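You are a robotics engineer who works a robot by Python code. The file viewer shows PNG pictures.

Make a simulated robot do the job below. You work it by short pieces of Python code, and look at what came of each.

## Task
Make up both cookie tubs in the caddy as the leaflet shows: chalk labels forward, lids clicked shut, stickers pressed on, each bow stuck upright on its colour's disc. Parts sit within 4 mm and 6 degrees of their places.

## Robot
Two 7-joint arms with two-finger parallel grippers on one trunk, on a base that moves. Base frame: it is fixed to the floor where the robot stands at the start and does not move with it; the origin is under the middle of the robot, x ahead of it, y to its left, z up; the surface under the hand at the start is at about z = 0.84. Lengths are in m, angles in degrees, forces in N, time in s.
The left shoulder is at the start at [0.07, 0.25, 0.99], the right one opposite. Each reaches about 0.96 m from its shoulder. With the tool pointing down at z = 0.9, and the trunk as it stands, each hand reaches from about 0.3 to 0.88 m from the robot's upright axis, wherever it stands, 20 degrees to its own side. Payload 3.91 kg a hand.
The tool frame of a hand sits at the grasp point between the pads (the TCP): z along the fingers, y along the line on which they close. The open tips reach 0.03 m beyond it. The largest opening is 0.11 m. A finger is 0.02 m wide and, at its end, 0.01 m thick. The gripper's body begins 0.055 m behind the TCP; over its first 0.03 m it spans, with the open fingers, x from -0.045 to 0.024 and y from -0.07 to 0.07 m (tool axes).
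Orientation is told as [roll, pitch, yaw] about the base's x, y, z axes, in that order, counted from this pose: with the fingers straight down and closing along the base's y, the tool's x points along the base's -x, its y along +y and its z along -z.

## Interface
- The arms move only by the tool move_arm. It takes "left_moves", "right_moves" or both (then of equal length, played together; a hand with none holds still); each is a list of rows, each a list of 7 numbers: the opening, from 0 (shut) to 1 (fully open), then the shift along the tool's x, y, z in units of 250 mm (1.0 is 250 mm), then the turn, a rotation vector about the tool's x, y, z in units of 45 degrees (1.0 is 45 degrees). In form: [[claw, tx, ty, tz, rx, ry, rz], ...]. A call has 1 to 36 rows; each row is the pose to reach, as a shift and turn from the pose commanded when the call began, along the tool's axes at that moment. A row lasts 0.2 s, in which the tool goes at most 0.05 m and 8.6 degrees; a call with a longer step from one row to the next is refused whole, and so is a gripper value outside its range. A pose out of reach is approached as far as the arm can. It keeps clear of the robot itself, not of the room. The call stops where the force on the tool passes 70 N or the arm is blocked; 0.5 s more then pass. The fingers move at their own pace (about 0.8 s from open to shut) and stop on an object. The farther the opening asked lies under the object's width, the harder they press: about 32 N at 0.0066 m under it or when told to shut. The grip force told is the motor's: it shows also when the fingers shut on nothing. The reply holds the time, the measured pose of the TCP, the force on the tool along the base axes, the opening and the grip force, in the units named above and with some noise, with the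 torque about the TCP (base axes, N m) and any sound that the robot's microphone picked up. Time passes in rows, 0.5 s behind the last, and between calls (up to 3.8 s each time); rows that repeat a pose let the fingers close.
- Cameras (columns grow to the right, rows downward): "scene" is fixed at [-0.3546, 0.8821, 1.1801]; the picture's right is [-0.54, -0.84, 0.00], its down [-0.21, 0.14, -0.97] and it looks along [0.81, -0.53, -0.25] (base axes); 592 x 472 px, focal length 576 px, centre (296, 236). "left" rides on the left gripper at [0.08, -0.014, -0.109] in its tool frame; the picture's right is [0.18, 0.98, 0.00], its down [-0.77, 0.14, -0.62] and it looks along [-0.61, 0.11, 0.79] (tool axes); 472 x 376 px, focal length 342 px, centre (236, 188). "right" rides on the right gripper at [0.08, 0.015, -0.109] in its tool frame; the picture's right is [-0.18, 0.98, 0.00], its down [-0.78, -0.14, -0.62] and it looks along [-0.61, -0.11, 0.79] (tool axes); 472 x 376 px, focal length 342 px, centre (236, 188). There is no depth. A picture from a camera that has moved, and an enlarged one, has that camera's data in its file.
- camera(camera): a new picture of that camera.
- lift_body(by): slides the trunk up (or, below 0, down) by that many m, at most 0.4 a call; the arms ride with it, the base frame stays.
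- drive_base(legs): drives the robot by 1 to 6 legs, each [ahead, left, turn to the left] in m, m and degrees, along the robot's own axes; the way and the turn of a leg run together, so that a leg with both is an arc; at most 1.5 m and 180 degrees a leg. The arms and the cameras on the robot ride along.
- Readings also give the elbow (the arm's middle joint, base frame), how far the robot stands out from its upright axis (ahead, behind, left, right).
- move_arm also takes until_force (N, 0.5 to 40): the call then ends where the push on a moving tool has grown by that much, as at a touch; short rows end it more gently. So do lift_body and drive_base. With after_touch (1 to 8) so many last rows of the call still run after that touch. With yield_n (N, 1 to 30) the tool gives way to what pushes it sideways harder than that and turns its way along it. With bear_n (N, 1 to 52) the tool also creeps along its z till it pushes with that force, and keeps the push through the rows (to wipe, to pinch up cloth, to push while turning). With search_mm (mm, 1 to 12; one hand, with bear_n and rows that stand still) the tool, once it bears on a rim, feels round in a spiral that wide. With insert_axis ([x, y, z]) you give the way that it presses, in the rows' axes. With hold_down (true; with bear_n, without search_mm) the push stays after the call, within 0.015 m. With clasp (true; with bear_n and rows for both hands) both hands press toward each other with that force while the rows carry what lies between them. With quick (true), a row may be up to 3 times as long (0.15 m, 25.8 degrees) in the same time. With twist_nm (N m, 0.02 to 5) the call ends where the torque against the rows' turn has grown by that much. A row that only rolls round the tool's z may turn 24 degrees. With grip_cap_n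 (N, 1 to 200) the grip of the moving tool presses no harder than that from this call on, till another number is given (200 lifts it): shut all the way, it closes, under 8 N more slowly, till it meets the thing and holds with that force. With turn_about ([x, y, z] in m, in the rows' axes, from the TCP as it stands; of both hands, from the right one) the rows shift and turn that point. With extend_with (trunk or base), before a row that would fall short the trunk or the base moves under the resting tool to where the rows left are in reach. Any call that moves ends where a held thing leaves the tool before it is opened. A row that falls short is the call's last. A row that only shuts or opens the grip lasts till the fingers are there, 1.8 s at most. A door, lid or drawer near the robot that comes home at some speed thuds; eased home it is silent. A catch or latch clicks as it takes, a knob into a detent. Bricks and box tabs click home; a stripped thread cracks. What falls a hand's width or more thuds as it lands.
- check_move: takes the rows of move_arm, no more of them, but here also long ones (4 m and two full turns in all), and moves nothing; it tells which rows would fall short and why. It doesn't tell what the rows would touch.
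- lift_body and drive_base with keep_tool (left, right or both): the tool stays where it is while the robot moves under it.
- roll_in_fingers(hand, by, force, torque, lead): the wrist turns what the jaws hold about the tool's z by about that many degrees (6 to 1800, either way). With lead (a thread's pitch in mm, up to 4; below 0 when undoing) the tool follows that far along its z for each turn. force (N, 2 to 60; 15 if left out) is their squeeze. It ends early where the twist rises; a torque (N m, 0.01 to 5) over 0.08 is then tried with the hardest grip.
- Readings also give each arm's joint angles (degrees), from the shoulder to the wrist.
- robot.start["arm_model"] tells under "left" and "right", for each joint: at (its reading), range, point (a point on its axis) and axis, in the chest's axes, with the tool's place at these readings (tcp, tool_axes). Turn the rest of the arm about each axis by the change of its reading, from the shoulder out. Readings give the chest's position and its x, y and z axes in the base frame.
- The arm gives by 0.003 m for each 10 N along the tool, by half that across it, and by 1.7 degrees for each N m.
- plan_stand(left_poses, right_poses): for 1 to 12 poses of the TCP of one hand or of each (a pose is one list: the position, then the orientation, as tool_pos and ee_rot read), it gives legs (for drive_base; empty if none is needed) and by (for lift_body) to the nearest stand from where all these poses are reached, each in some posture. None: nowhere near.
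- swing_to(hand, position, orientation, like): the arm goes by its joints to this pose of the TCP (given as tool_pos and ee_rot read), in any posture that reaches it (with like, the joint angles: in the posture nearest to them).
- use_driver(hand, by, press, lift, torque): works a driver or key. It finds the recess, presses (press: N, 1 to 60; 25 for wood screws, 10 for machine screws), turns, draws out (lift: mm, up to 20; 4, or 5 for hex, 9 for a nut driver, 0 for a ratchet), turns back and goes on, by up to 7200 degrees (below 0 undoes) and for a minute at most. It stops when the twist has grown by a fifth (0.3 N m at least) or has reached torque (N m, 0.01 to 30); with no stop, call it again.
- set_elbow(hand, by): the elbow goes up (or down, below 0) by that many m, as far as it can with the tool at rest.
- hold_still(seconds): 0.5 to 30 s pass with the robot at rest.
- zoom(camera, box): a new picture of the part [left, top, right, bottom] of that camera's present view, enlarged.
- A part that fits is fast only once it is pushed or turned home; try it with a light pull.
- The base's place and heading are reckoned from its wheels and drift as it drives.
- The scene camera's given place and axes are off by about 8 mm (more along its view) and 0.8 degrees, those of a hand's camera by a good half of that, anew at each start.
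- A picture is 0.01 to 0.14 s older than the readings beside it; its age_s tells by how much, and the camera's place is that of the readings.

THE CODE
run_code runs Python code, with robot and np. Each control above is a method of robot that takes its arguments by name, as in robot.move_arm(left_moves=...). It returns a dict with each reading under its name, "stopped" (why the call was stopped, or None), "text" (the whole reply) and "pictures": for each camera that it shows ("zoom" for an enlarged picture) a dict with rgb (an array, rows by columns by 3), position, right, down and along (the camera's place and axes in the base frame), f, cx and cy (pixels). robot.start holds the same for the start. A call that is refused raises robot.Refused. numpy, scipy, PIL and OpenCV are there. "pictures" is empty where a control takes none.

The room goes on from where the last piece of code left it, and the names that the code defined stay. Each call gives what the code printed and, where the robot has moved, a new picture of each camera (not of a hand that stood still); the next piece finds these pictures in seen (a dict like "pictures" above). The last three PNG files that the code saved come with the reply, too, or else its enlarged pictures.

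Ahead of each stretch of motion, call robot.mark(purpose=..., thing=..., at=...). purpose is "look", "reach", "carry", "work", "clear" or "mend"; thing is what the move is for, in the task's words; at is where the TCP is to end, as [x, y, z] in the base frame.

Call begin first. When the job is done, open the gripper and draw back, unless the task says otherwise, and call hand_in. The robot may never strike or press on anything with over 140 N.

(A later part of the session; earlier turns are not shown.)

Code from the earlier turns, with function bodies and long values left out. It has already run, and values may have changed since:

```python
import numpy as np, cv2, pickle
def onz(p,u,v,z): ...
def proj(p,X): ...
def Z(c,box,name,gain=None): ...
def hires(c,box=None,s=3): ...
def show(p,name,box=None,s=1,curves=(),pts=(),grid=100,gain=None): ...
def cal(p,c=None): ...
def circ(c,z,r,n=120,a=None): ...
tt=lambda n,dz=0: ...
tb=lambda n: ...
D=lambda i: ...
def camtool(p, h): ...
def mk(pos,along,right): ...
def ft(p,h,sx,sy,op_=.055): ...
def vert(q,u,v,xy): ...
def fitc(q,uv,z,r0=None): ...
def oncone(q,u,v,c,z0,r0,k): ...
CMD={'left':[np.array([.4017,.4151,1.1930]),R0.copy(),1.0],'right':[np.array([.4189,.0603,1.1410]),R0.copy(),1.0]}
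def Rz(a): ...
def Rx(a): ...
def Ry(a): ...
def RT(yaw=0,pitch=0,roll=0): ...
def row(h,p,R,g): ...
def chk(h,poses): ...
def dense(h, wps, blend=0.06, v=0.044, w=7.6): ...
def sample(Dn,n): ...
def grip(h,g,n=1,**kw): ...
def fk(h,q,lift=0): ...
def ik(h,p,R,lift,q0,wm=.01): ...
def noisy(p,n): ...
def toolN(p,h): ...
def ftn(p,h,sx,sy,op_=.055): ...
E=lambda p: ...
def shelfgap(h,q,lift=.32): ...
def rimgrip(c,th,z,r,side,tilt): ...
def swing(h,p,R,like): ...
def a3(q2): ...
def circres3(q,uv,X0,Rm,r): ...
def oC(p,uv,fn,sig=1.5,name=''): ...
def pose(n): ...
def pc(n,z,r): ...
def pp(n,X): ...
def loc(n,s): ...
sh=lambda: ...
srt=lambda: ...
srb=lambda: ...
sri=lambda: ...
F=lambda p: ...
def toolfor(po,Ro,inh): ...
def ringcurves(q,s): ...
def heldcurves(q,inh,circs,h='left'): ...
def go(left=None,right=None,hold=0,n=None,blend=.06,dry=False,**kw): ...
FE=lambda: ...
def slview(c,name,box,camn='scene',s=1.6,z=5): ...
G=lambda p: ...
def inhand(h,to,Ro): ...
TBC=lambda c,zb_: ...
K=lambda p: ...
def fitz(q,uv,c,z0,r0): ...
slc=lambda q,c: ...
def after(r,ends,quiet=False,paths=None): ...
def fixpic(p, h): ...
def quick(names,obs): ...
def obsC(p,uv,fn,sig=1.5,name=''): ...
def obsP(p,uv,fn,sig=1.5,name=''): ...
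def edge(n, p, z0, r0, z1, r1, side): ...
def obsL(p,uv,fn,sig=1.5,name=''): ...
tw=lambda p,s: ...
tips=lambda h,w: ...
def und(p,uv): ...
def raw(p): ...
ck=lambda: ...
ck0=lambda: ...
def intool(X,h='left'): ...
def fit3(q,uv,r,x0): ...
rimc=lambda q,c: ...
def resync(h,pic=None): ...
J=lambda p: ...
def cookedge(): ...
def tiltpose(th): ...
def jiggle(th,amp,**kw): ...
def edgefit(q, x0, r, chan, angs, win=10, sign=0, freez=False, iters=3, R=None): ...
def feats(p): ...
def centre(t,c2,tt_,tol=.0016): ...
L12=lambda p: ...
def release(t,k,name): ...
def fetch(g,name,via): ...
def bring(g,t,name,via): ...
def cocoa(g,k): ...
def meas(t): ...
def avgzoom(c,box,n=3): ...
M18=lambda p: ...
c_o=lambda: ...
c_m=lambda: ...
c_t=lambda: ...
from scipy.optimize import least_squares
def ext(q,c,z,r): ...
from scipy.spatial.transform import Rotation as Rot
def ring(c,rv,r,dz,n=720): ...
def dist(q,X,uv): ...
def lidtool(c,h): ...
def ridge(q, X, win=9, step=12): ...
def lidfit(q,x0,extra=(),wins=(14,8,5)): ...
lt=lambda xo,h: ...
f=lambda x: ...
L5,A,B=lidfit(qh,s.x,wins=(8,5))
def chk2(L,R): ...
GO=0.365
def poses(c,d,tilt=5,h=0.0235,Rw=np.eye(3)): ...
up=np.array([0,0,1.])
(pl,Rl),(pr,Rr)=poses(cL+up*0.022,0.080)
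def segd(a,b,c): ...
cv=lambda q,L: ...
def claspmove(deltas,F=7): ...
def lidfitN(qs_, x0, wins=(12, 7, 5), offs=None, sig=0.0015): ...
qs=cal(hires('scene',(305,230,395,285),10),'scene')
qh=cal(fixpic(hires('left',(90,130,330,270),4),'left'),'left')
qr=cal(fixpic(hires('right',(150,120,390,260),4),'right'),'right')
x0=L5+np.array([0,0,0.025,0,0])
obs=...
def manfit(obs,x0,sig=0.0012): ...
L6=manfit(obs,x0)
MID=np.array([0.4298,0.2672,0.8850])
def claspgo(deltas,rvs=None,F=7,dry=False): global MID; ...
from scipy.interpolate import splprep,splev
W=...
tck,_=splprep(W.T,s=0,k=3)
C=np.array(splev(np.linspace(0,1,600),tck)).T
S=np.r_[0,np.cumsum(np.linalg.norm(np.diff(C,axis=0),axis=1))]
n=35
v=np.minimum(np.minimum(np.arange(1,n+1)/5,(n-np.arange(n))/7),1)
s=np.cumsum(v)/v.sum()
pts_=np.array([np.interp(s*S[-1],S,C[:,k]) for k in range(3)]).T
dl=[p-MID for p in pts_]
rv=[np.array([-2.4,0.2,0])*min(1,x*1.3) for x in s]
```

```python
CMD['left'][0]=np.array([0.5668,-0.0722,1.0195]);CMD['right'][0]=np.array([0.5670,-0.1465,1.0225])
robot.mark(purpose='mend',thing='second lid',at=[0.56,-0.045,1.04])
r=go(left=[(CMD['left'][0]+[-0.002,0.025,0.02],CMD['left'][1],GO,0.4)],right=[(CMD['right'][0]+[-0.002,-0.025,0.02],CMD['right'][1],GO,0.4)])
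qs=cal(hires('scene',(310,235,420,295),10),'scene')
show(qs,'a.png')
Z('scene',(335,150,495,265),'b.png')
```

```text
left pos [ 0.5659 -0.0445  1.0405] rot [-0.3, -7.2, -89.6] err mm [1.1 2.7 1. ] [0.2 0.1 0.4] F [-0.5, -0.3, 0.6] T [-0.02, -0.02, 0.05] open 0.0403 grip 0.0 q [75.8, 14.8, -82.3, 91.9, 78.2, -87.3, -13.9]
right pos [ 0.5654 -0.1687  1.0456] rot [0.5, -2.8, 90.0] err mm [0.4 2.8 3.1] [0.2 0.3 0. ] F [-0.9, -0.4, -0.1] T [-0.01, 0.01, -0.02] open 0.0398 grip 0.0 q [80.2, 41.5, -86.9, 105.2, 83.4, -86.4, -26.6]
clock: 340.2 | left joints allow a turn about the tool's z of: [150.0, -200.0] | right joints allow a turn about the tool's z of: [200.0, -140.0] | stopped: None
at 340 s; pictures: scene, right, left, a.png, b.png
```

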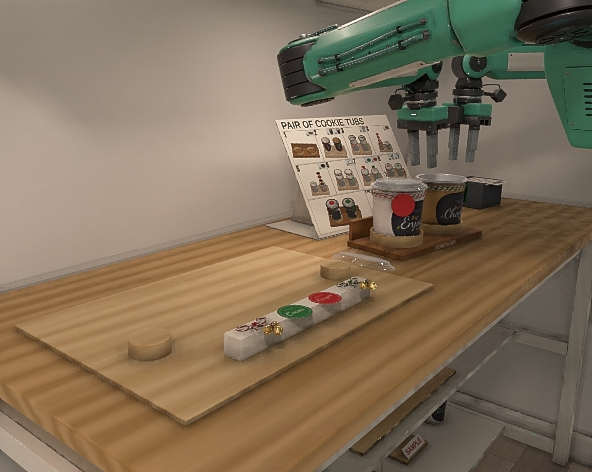

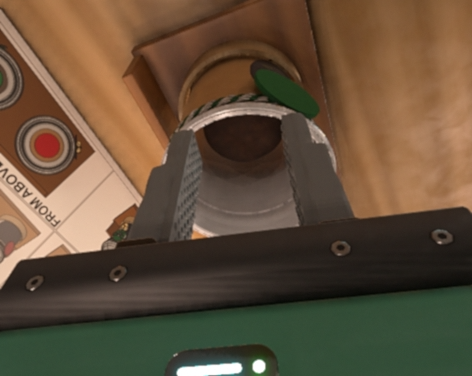

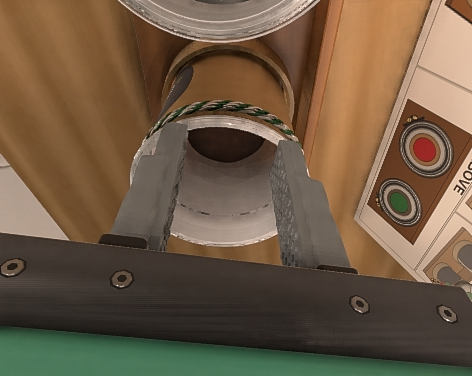

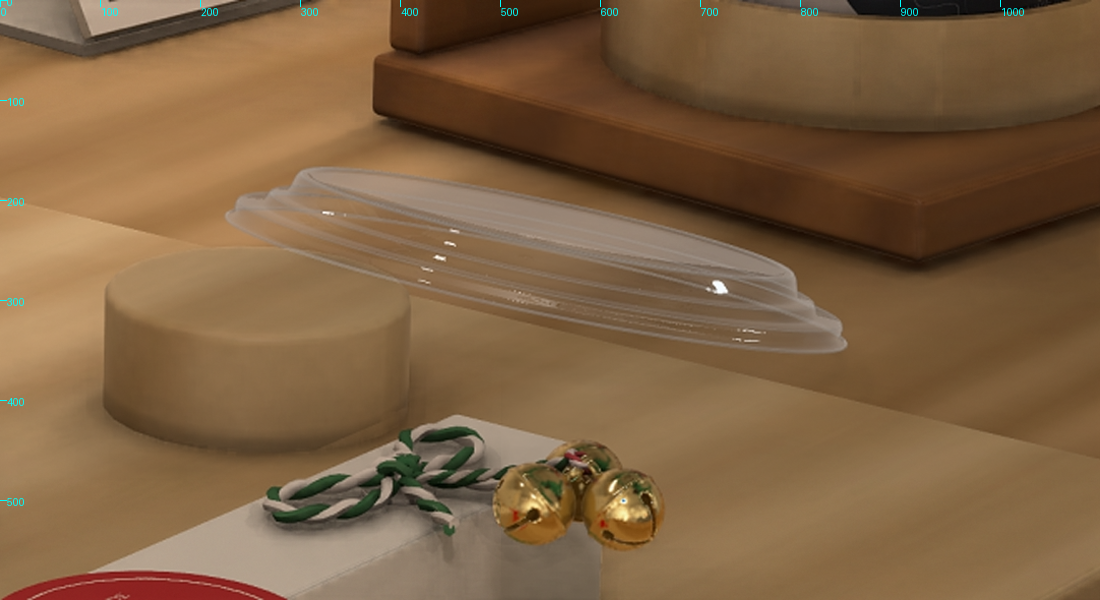

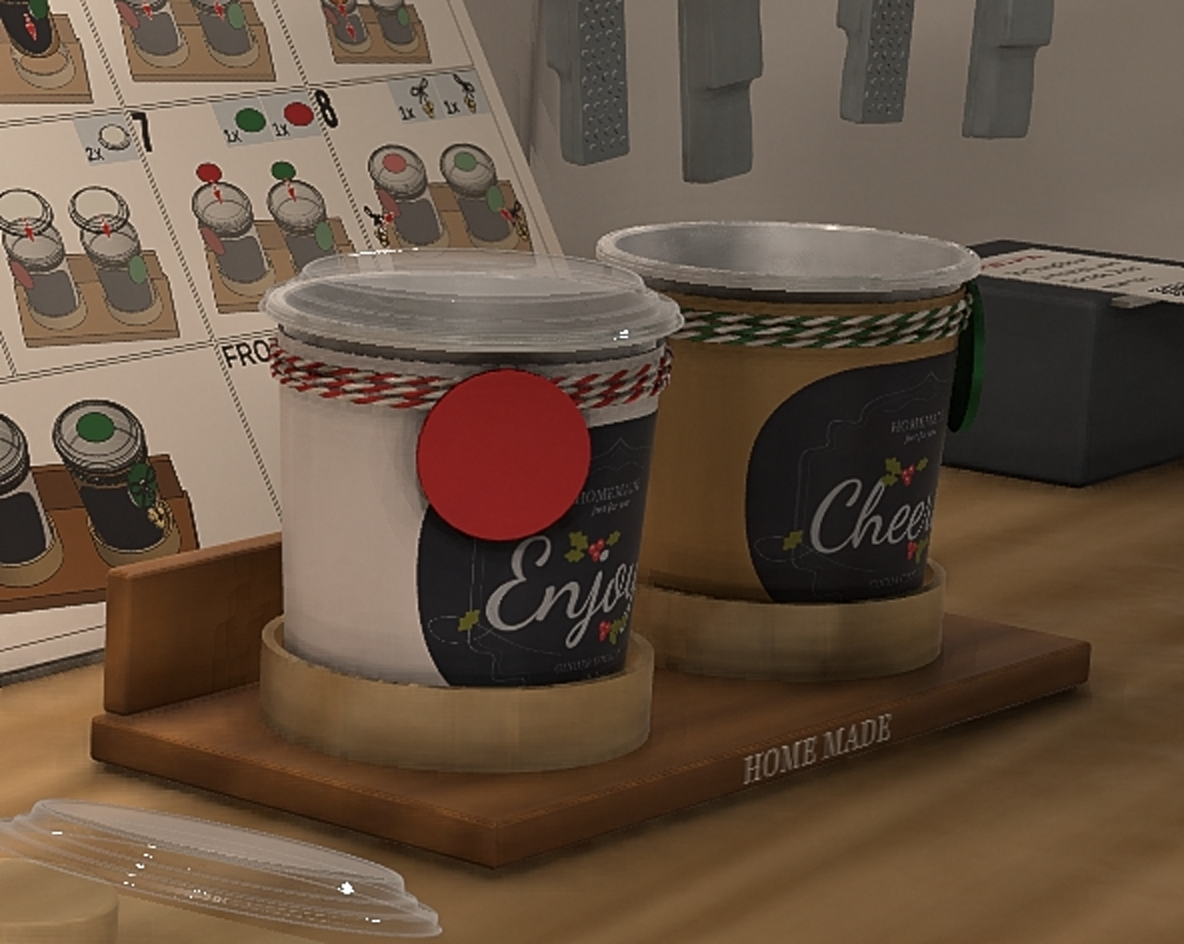

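```python
so=[(227,216),(846,345),(300,253),(400,283),(500,310),(600,332),(700,347),(780,352)]
st=[(305,173),(340,168),(450,178),(550,196),(650,221),(750,253),(795,277),(400,206),(500,232),(600,256),(700,274)]
def f(x):
    X=ring(x[:3],x[3:5],0.0597,0.0)
    return np.r_[dist(qs,ring(x[:3],x[3:5],0.0597,0.0003),so),dist(qs,ring(x[:3],x[3:5],0.0471,0.0111),st),(X[:,2].max()-0.8700)/0.0005]
s=least_squares(f,[0.47,0.21,0.856,0.2,0.05],x_scale=[1e-3]*3+[.02]*2);L7=s.x
print(L7,np.degrees(L7[3:5]),np.round(s.fun,1))
X=ring(L7[:3],L7[3:5],0.0597,0);print(X[X[:,2].argmin()],X[X[:,2].argmax()])
print('board edge',onz(qs,20,204,0.8495),onz(qs,1090,455,0.8495))
show(qs,'a.png',curves=cv(qs,L7)+[proj(qs,circ([0.440,0.2835],0.8695,0.027))])
```

```text
[0.4531 0.207  0.8565 0.2485 0.0325] [14.2364  1.8649] [-2.3  0.8 -1.6 -1.1 -3.2 -4.3 -2.6  1.3 -0.4  2.6 -0.5 -1.6 -0.2  1.5 -2.5  5.7  5.9  3.2  1.6  2.6]
[0.4606 0.1497 0.8417] [0.4455 0.2644 0.8713]
board edge [0.5645 0.2499 0.8495] [0.3371 0.1751 0.8495]
at 340 s; pictures: a.png
```

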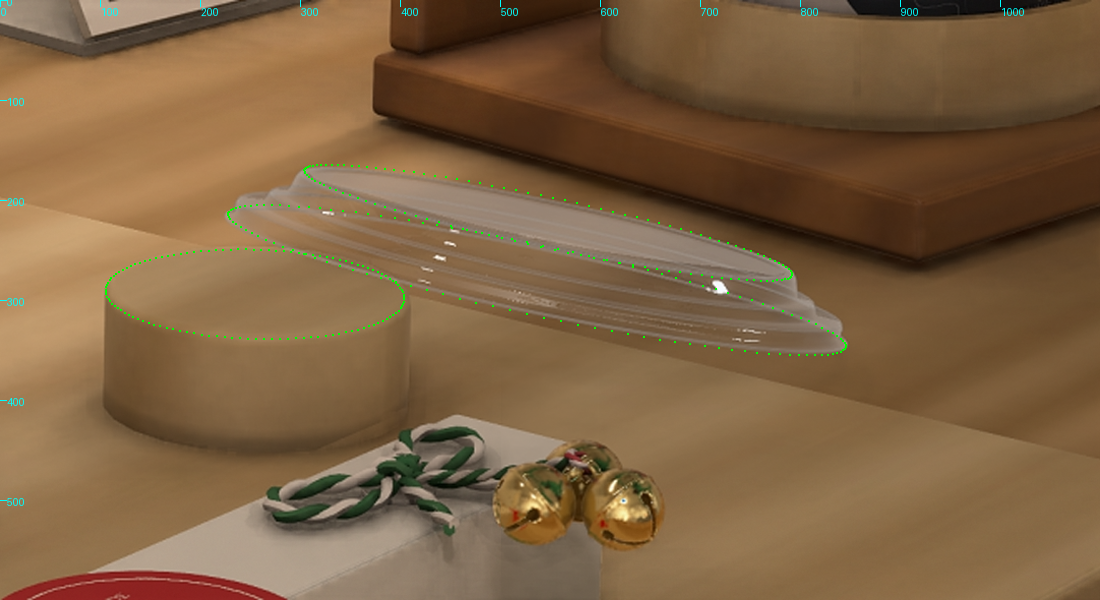

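```python
R5=RT(-81)
ud=np.array([np.cos(np.radians(99)),np.sin(np.radians(99)),0])
ph=np.r_[L7[:2]-ud[:2]*0.040,0.925]
robot.mark(purpose='mend',thing='second lid',at=[ph[0],ph[1],0.881])
r=go(left=[(np.array([0.53,0.04,1.055]),RT(-86,-3),0.7,0.8),(np.array([0.462,0.175,1.04]),R5,1.0,0.8),(ph,R5,1.0,0.6)],blend=0.03)
qh=cal(fixpic(hires('left',(60,0,410,250),3),'left'),'left')
show(qh,'a.png',curves=cv(qh,L7)+[proj(qh,circ([0.440,0.2835],0.8695,0.027))])
Z('scene',(310,170,440,290),'b.png')
```

```text
left pos [0.4602 0.1698 0.9252] rot [-0.1, 0.0, -81.0] err mm [0.9 2.3 0.2] [-0.   0.1 -0. ] F [-0.1, -0.5, 0.6] T [0.01, 0.0, 0.0] open 0.1097 grip 0.1 q [64.3, 44.6, -90.1, 117.2, 65.2, -82.3, -6.7]
clock: 343.9 | left joints allow a turn about the tool's z of: [170.0, -200.0] | stopped: None
at 344 s; pictures: scene, left, a.png, b.png
```

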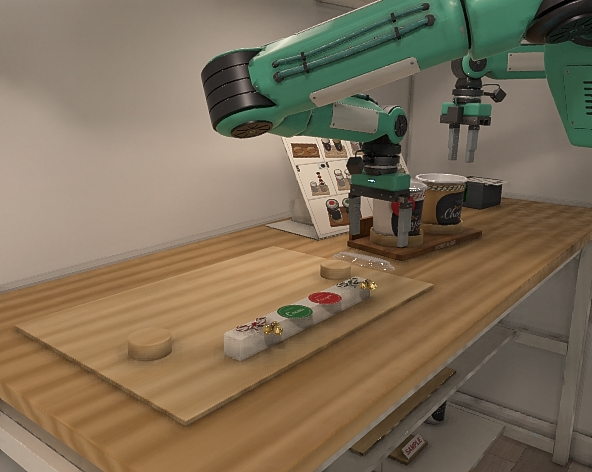

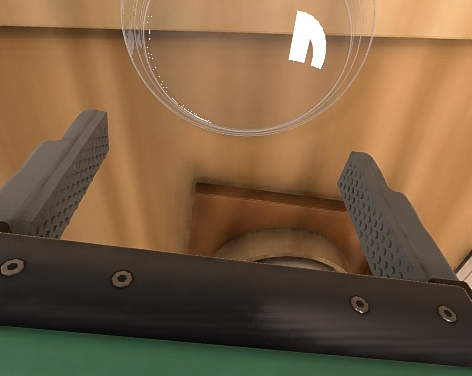

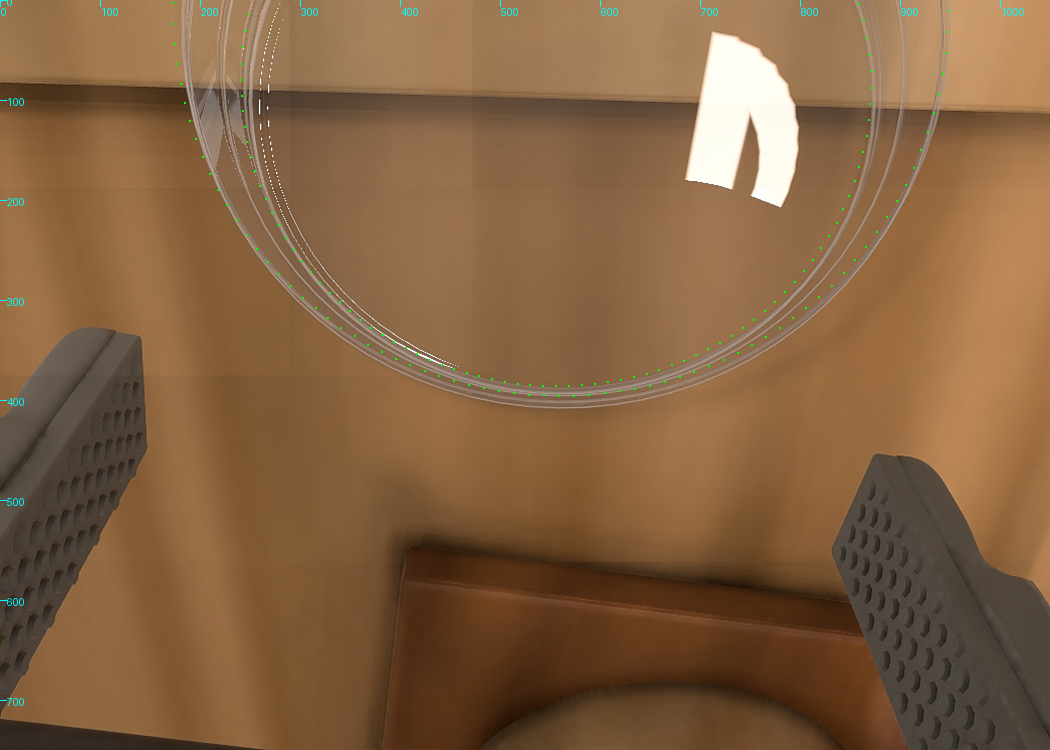

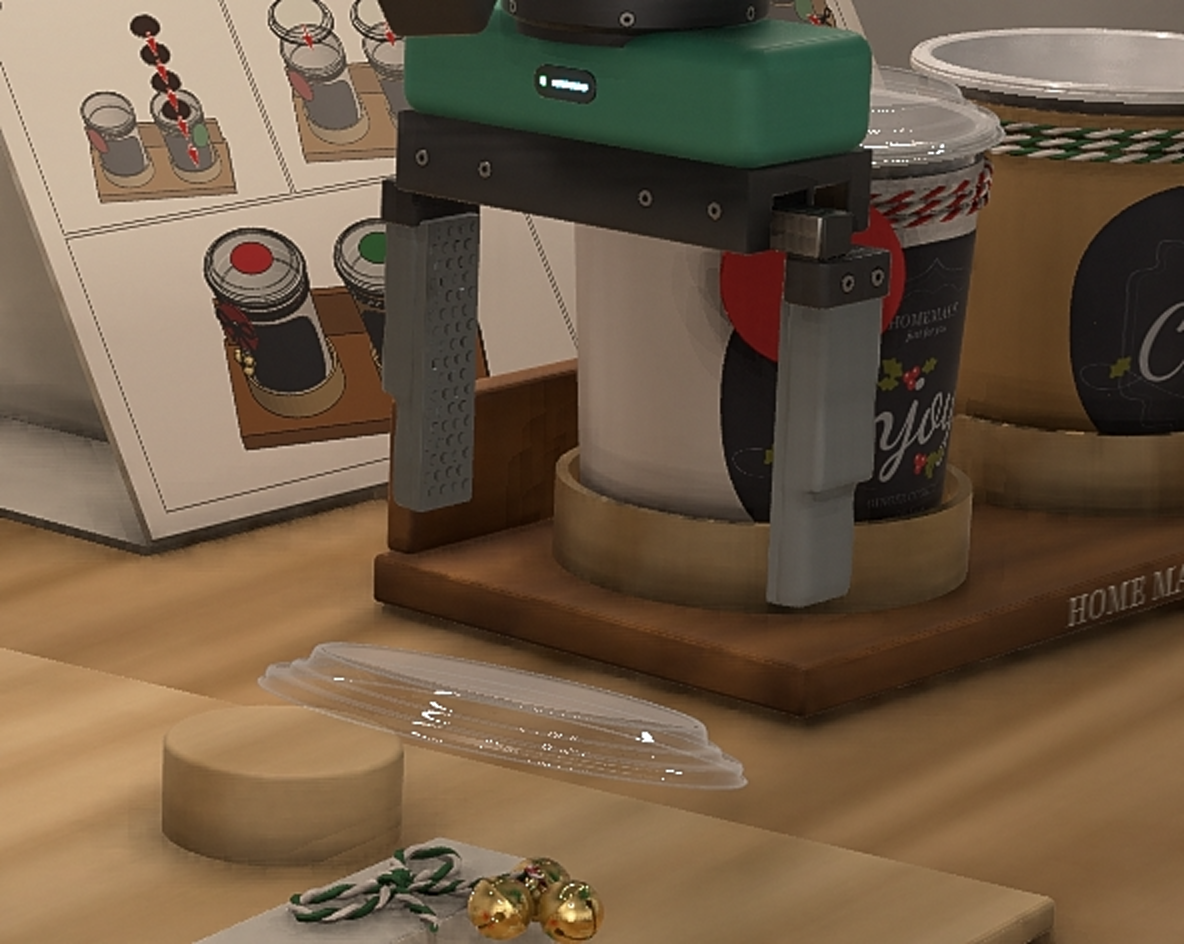

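```python
c7=np.array([0.4542,0.2055,0]);pk0=np.array([0.4400,0.2835,0]);ud=(pk0-c7)/np.linalg.norm(pk0-c7);print(np.degrees(np.arctan2(ud[1],ud[0])))
at=lambda s,z: c7+ud*(s-0.0335)+up*z
r=go(left=[(at(-0.008,0.8815),R5,1.0,0.35)])
robot.mark(purpose='mend',thing='second lid',at=list(at(0.075,0.886)))
r=go(left=[(at(0.0,0.8812),R5,1.0,0.1),(at(0.02,0.8815),R5,1.0,0.1),(at(0.042,0.8828),R5,1.0,0.1)],blend=0.004,until_force=4)
qh=cal(fixpic(hires('left',(60,0,410,250),3),'left'),'left')
show(qh,'a.png',curves=[proj(qh,circ([0.440,0.2835],0.8695,0.027))])
Z('scene',(295,225,415,305),'b.png')
```

```text
100.31777421663172
left pos [0.4607 0.1634 0.8826] rot [-0.2, 0.0, -81.0] err mm [-0.9 -1.3  1.1] [-0.   0.2  0. ] F [-0.5, 0.0, -0.2] T [-0.01, -0.01, 0.03] open 0.1097 grip 0.1 q [60.8, 42.8, -91.7, 113.2, 61.4, -79.1, -7.5]
clock: 345.2 | left joints allow a turn about the tool's z of: [170.0, -210.0] | stopped: None
left pos [0.4523 0.2137 0.8826] rot [-0.1, -0.1, -81.0] err mm [-0.4 -0.2 -0.2] [-0.1  0.1 -0. ] F [0.3, -1.0, 1.1] T [-0.01, -0.03, 0.03] open 0.1097 grip 0.1 q [60.1, 50.1, -91.4, 116.0, 61.5, -76.9, -11.5]
clock: 348.3 | left joints allow a turn about the tool's z of: [170.0, -220.0] | stopped: None
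at 348 s; pictures: scene, left, a.png, b.png
```

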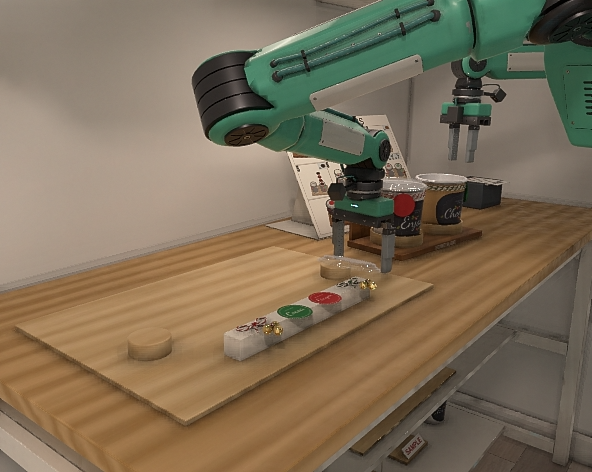

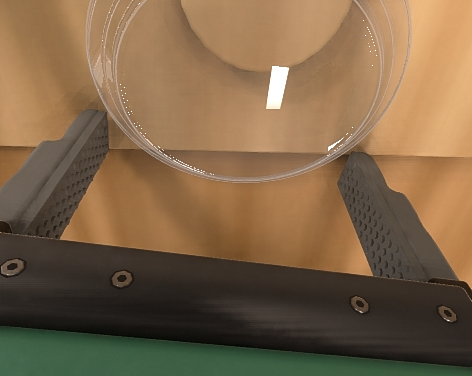

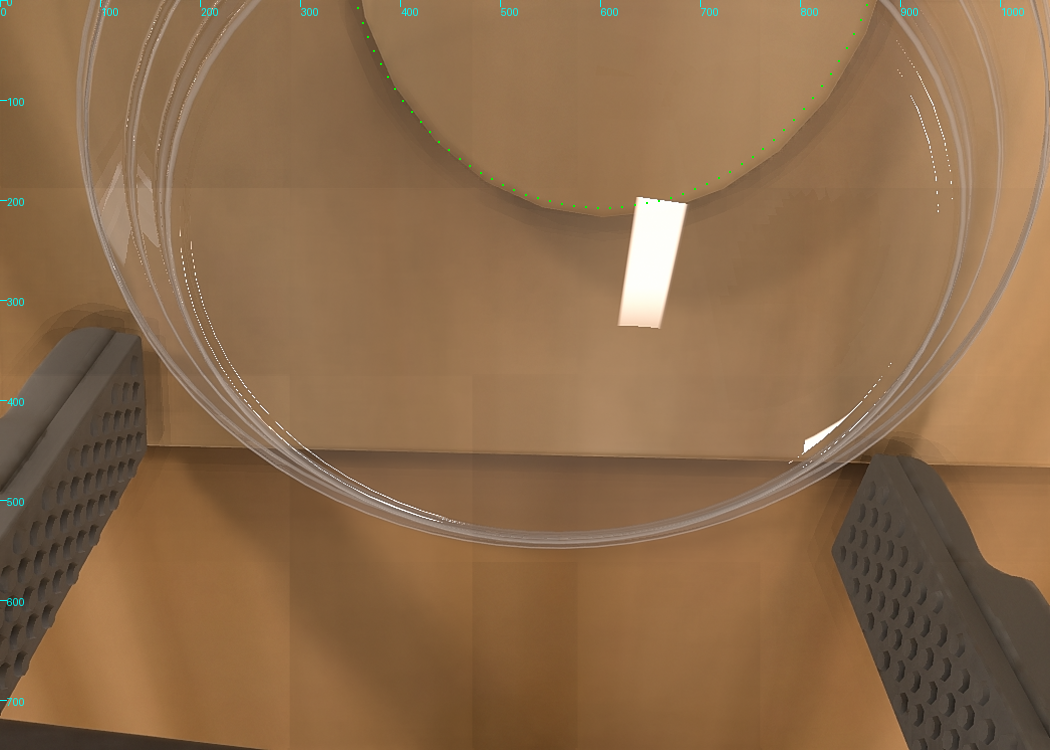

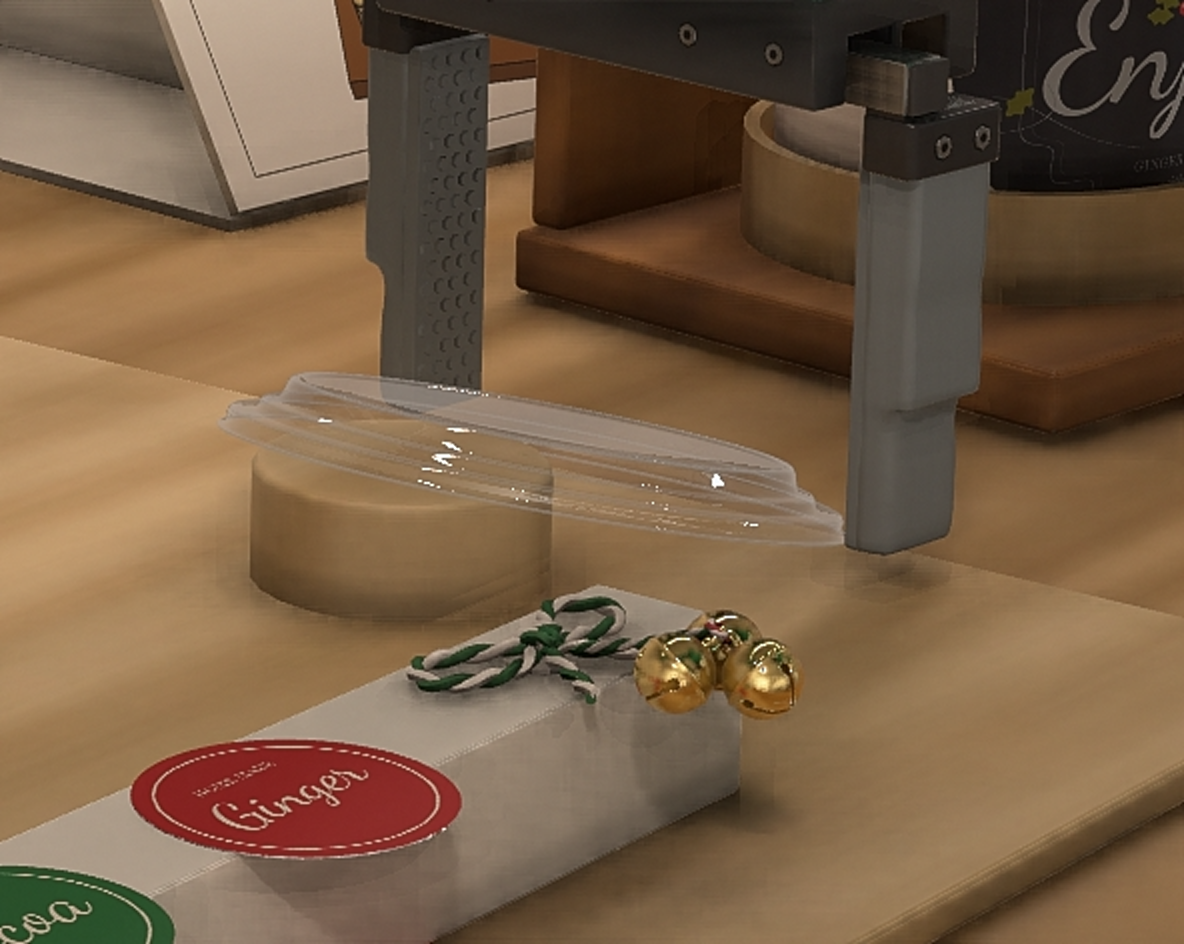

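```python
r=go(left=[(at(0.052,0.8822),R5,1.0,0.1),(at(0.072,0.8840),R5,1.0,0.1)],blend=0.004,until_force=4)
qh=cal(fixpic(hires('left',(60,0,410,250),3),'left'),'left')
qs=cal(hires('scene',(295,240,395,295),10),'scene')
L8=np.r_[(c7+ud*0.076)[:2],0.8614,0,0]
show(qh,'a.png',curves=cv(qh,L8));show(qs,'b.png',curves=cv(qs,L8))
```

```text
left pos [0.4517 0.2167 0.8843] rot [0.0, 0.0, -81.0] err mm [0. 0. 0.] [0. 0. 0.] F [-0.1, -0.8, 2.0] T [0.0, -0.06, 0.0] open 0.1097 grip 0.1 q [60.1, 50.5, -91.4, 116.1, 61.4, -76.9, -11.8]
clock: 349.4 | left joints allow a turn about the tool's z of: [170.0, -220.0] | stopped in row 3 (left hand): the force on the tool changed by as much as was asked; the commanded pose now lies on the row's line, as far along as the tool got | stopped: stopped in row 3 (left hand): the force on the tool changed by as much as was asked; the commanded pose now lies on the row's line, as far along as the tool got
cmd now left [0.4521 0.2167 0.8826] off line 0.0017
at 349 s; pictures: scene, a.png, b.png
```

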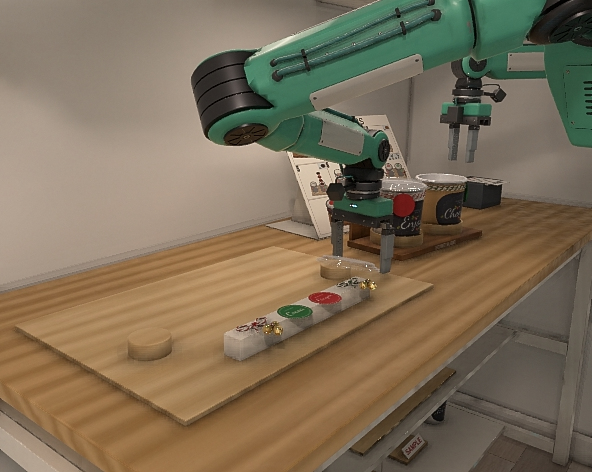

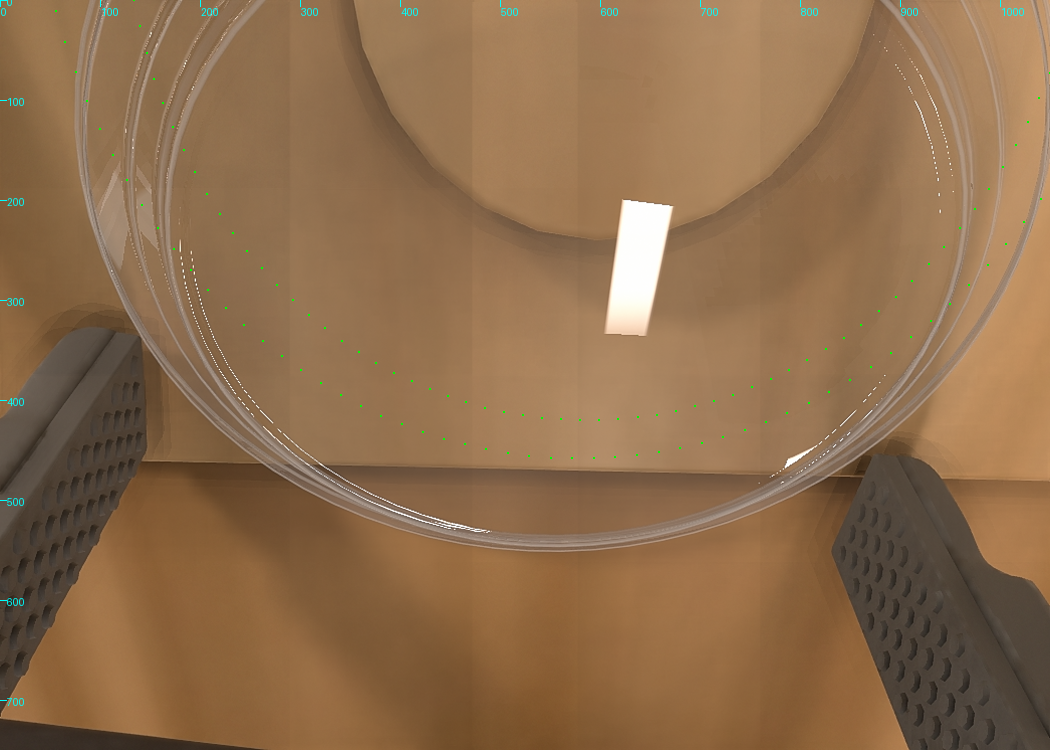

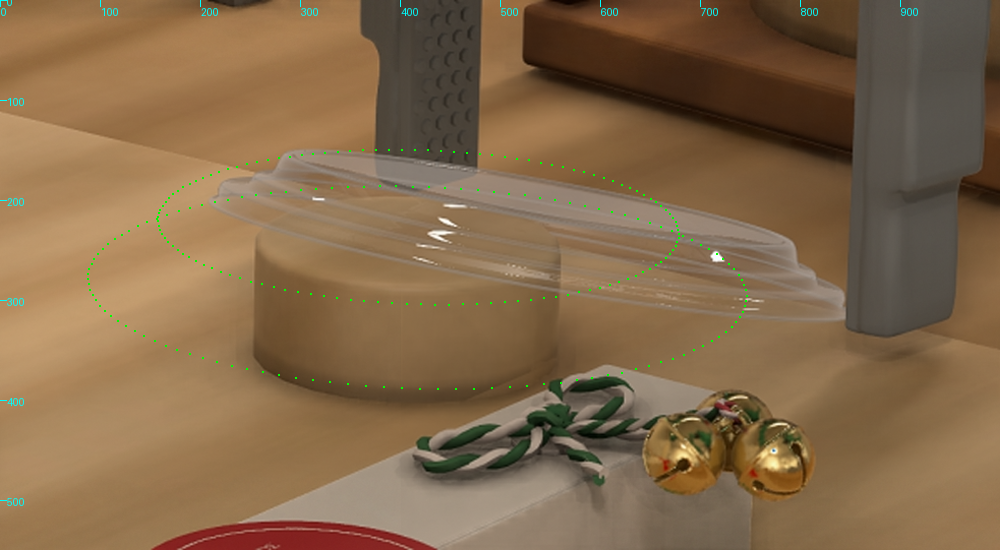

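```python
r=go(left=[(at(0.040,0.8822),R5,1.0,0.08),(at(0.040,0.8797),R5,1.0,0.04),(at(0.0455,0.8797),R5,1.0,0.05),(at(0.053,0.8820),R5,1.0,0.06),(at(0.072,0.8838),R5,1.0,0.09)],blend=0.001,until_force=5)
qh=cal(fixpic(hires('left',(60,0,410,250),3),'left'),'left')
qs=cal(hires('scene',(295,240,395,295),10),'scene')
show(qh,'a.png',curves=cv(qh,L8));show(qs,'b.png',curves=cv(qs,L8))
```

```text
left pos [0.4473 0.2428 0.8846] rot [-0.1, 0.0, -81.0] err mm [-0.  -0.6  0.8] [-0.   0.1 -0. ] F [0.8, 0.6, 0.3] T [0.0, -0.04, 0.04] open 0.1097 grip 0.0 q [59.6, 54.3, -91.1, 117.0, 61.8, -75.5, -14.5]
clock: 352.7 | left joints allow a turn about the tool's z of: [160.0, -220.0] | stopped: None
at 353 s; pictures: scene, left, a.png, b.png
```

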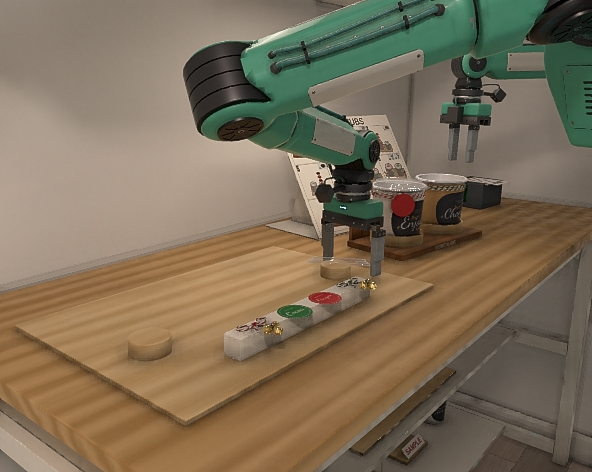

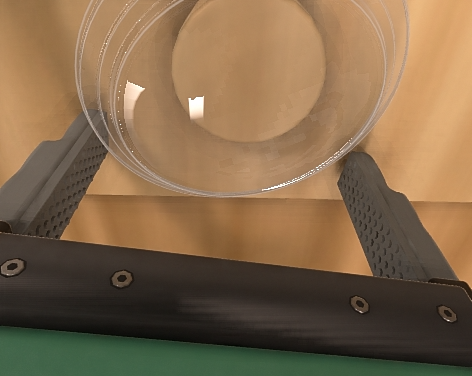

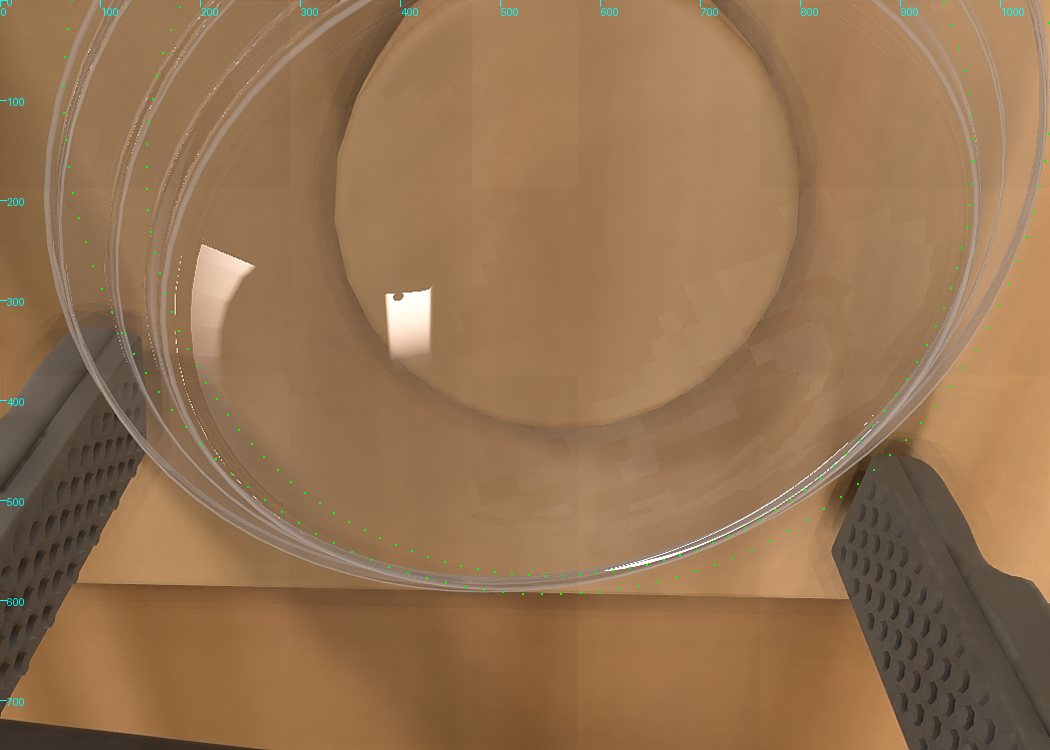

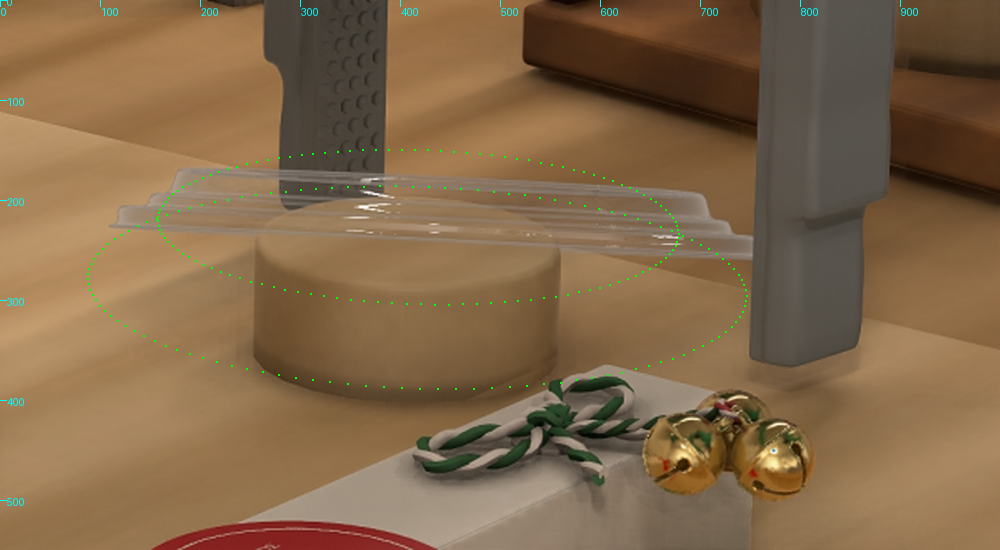

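```python
r=go(left=[(at(0.060,0.8845),R5,1.0,0.07)],hold=1)
qh=cal(fixpic(hires('left',(60,0,410,250),3),'left'),'left')
qs=cal(hires('scene',(295,240,395,295),10),'scene')
show(qh,'a.png',curves=cv(qh,L8));show(qs,'b.png',curves=cv(qs,L8))
```

```text
left pos [0.4488 0.233  0.8839] rot [-0.1, 0.0, -81.0] err mm [-0.7  1.4 -0.6] [-0.   0.1  0. ] F [-0.4, -0.5, 0.3] T [-0.02, -0.01, 0.0] open 0.1097 grip 0.1 q [59.6, 52.7, -90.9, 116.8, 61.6, -76.3, -13.4]
clock: 354.1 | left joints allow a turn about the tool's z of: [170.0, -220.0] | stopped: None
at 354 s; pictures: scene, left, a.png, b.png
```

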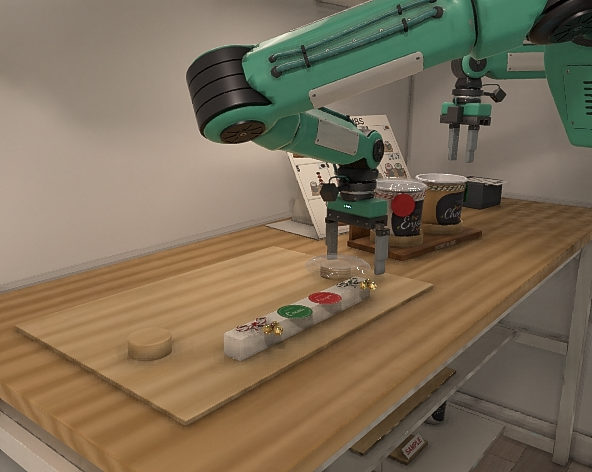

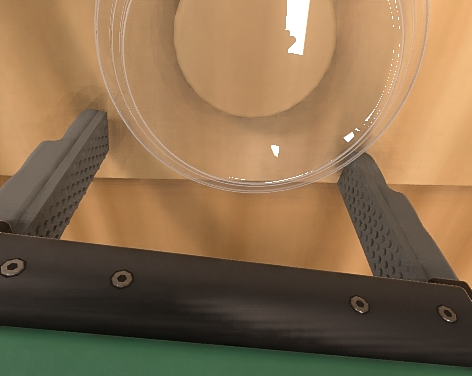

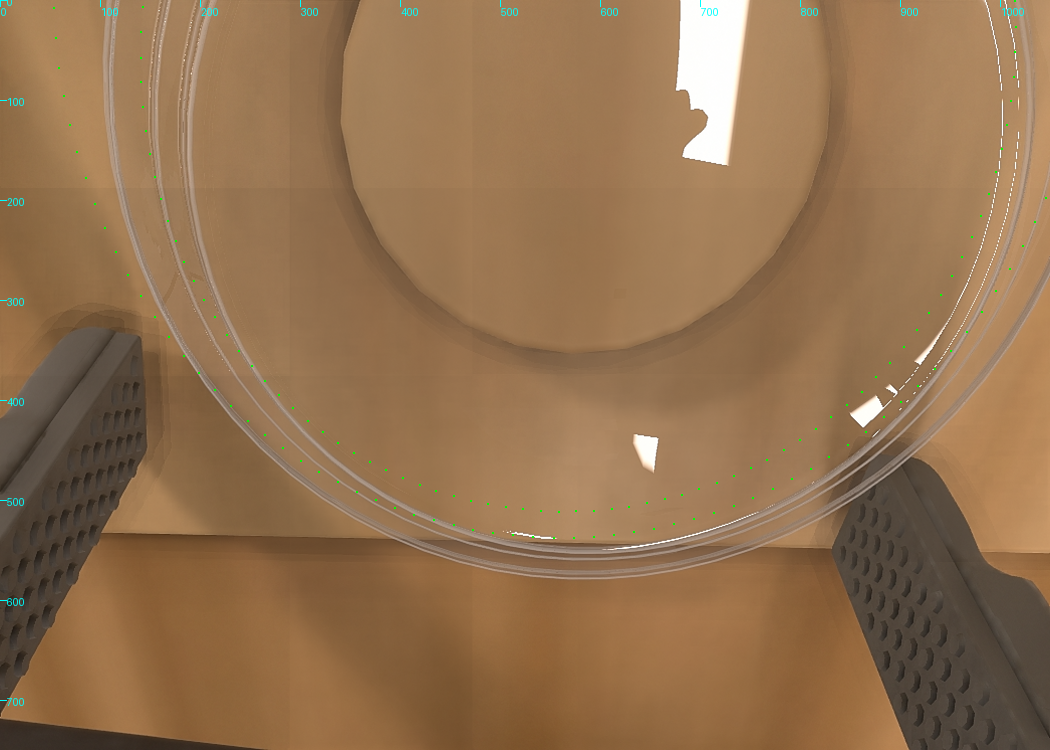

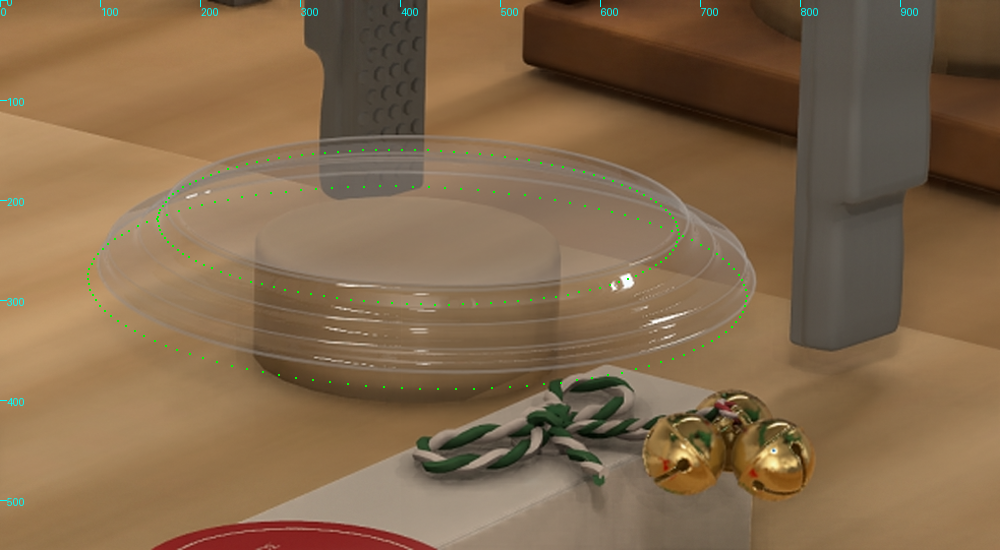

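```python
obs=[(qs,[(98,258),(755,280),(430,372),(200,335),(650,343)],[(167,200),(690,215),(400,137),(430,286),(600,267),(250,257)]),
(qh,[(107,70),(160,305),(300,490),(590,577),(800,535),(1000,350)],[(188,130),(250,365),(400,510),(590,551),(800,495),(1030,130)])]
L9=manfit(obs,L8)
c9=np.r_[L9[:2]+L9[8:10]*0.5,0.8616]
def poses2(d,dz=0):
    return np.array([c9[0],c9[1]+d+0.0017,0.8812+dz]),np.array([c9[0]+0.0008,c9[1]-d-0.0017+0.0015,0.8795+dz])
a1,b1=poses2(0.078,0.035);a0,b0=poses2(0.076,0.0)
p=CMD['left'][0]
WL=[(p+[0.001,-0.004,0.045],RT(-84,-1),0.9,0.5),(np.array([0.446,0.31,0.935]),Rl,GO,0.5),(a1,Rl,GO,0.4),(a0,Rl,GO,0.2)]
WR=[(np.array([0.47,-0.06,1.06]),Rr,GO,0.9),(np.array([0.425,0.14,1.045]),Rr,GO,0.9),(b1+up*0.05,Rr,GO,0.8),(b1-up*0.015,Rr,GO,0.6),(b0,Rr,GO,0.2)]
robot.mark(purpose='mend',thing='second lid',at=list(poses2(0.0675)[0]))
r=go(left=WL,right=WR,blend=0.03)
qs=cal(hires('scene',(285,235,405,305),9),'scene')
show(qs,'a.png',curves=cv(qs,np.r_[c9,0,0]),pts=np.r_[proj(qs,tips('left',0.042)),proj(qs,tips('right',0.042))])
qh=cal(fixpic(hires('left',(90,100,350,270),4),'left'),'left');qr=cal(fixpic(hires('right',(130,90,390,260),4),'right'),'right')
show(qh,'b.png',curves=cv(qh,np.r_[c9,0,0]));show(qr,'c.png',curves=cv(qr,np.r_[c9,0,0]))
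```

```text
lid [0.4458 0.2746 0.862 ] [-0.4735  0.285 ] offs [-0.8  0.3  0.8  0.8 -0.3 -0.8] [-1.9 -0.7 -4.6  0.1  2.2 -2.2 -3.3  3.9 -0.5  2.4  4.1  3.3  4.4 -5.   1.1 -7.6  3.2 -3.6 -0.5 -1.8  4.4  3.2 -1.6 -1.   0.3  1.   1.  -0.3 -1. ]
left pos [0.4465 0.3535 0.8802] rot [0.0, -5.1, -89.9] err mm [ 0.3  1.3 -1. ] [-0.1 -0.   0.1] F [-0.6, -0.1, 0.4] T [0.01, 0.01, 0.01] open 0.0401 grip 0.1 q [58.2, 68.7, -90.2, 113.9, 69.6, -64.2, -41.4]
right pos [0.4475 0.1986 0.881 ] rot [0.2, -4.9, 90.0] err mm [0.5 0.3 1.5] [-0.1  0.2  0. ] F [-0.2, 0.3, 0.0] T [0.02, 0.01, -0.01] open 0.0398 grip 0.1 q [66.4, -6.7, -99.5, 80.3, 67.7, -75.1, 0.9]
clock: 358.9 | left joints allow a turn about the tool's z of: [130.0, -210.0] | right joints allow a turn about the tool's z of: [190.0, -170.0] | stopped: None
at 359 s; pictures: scene, right, left, a.png, b.png, c.png
```

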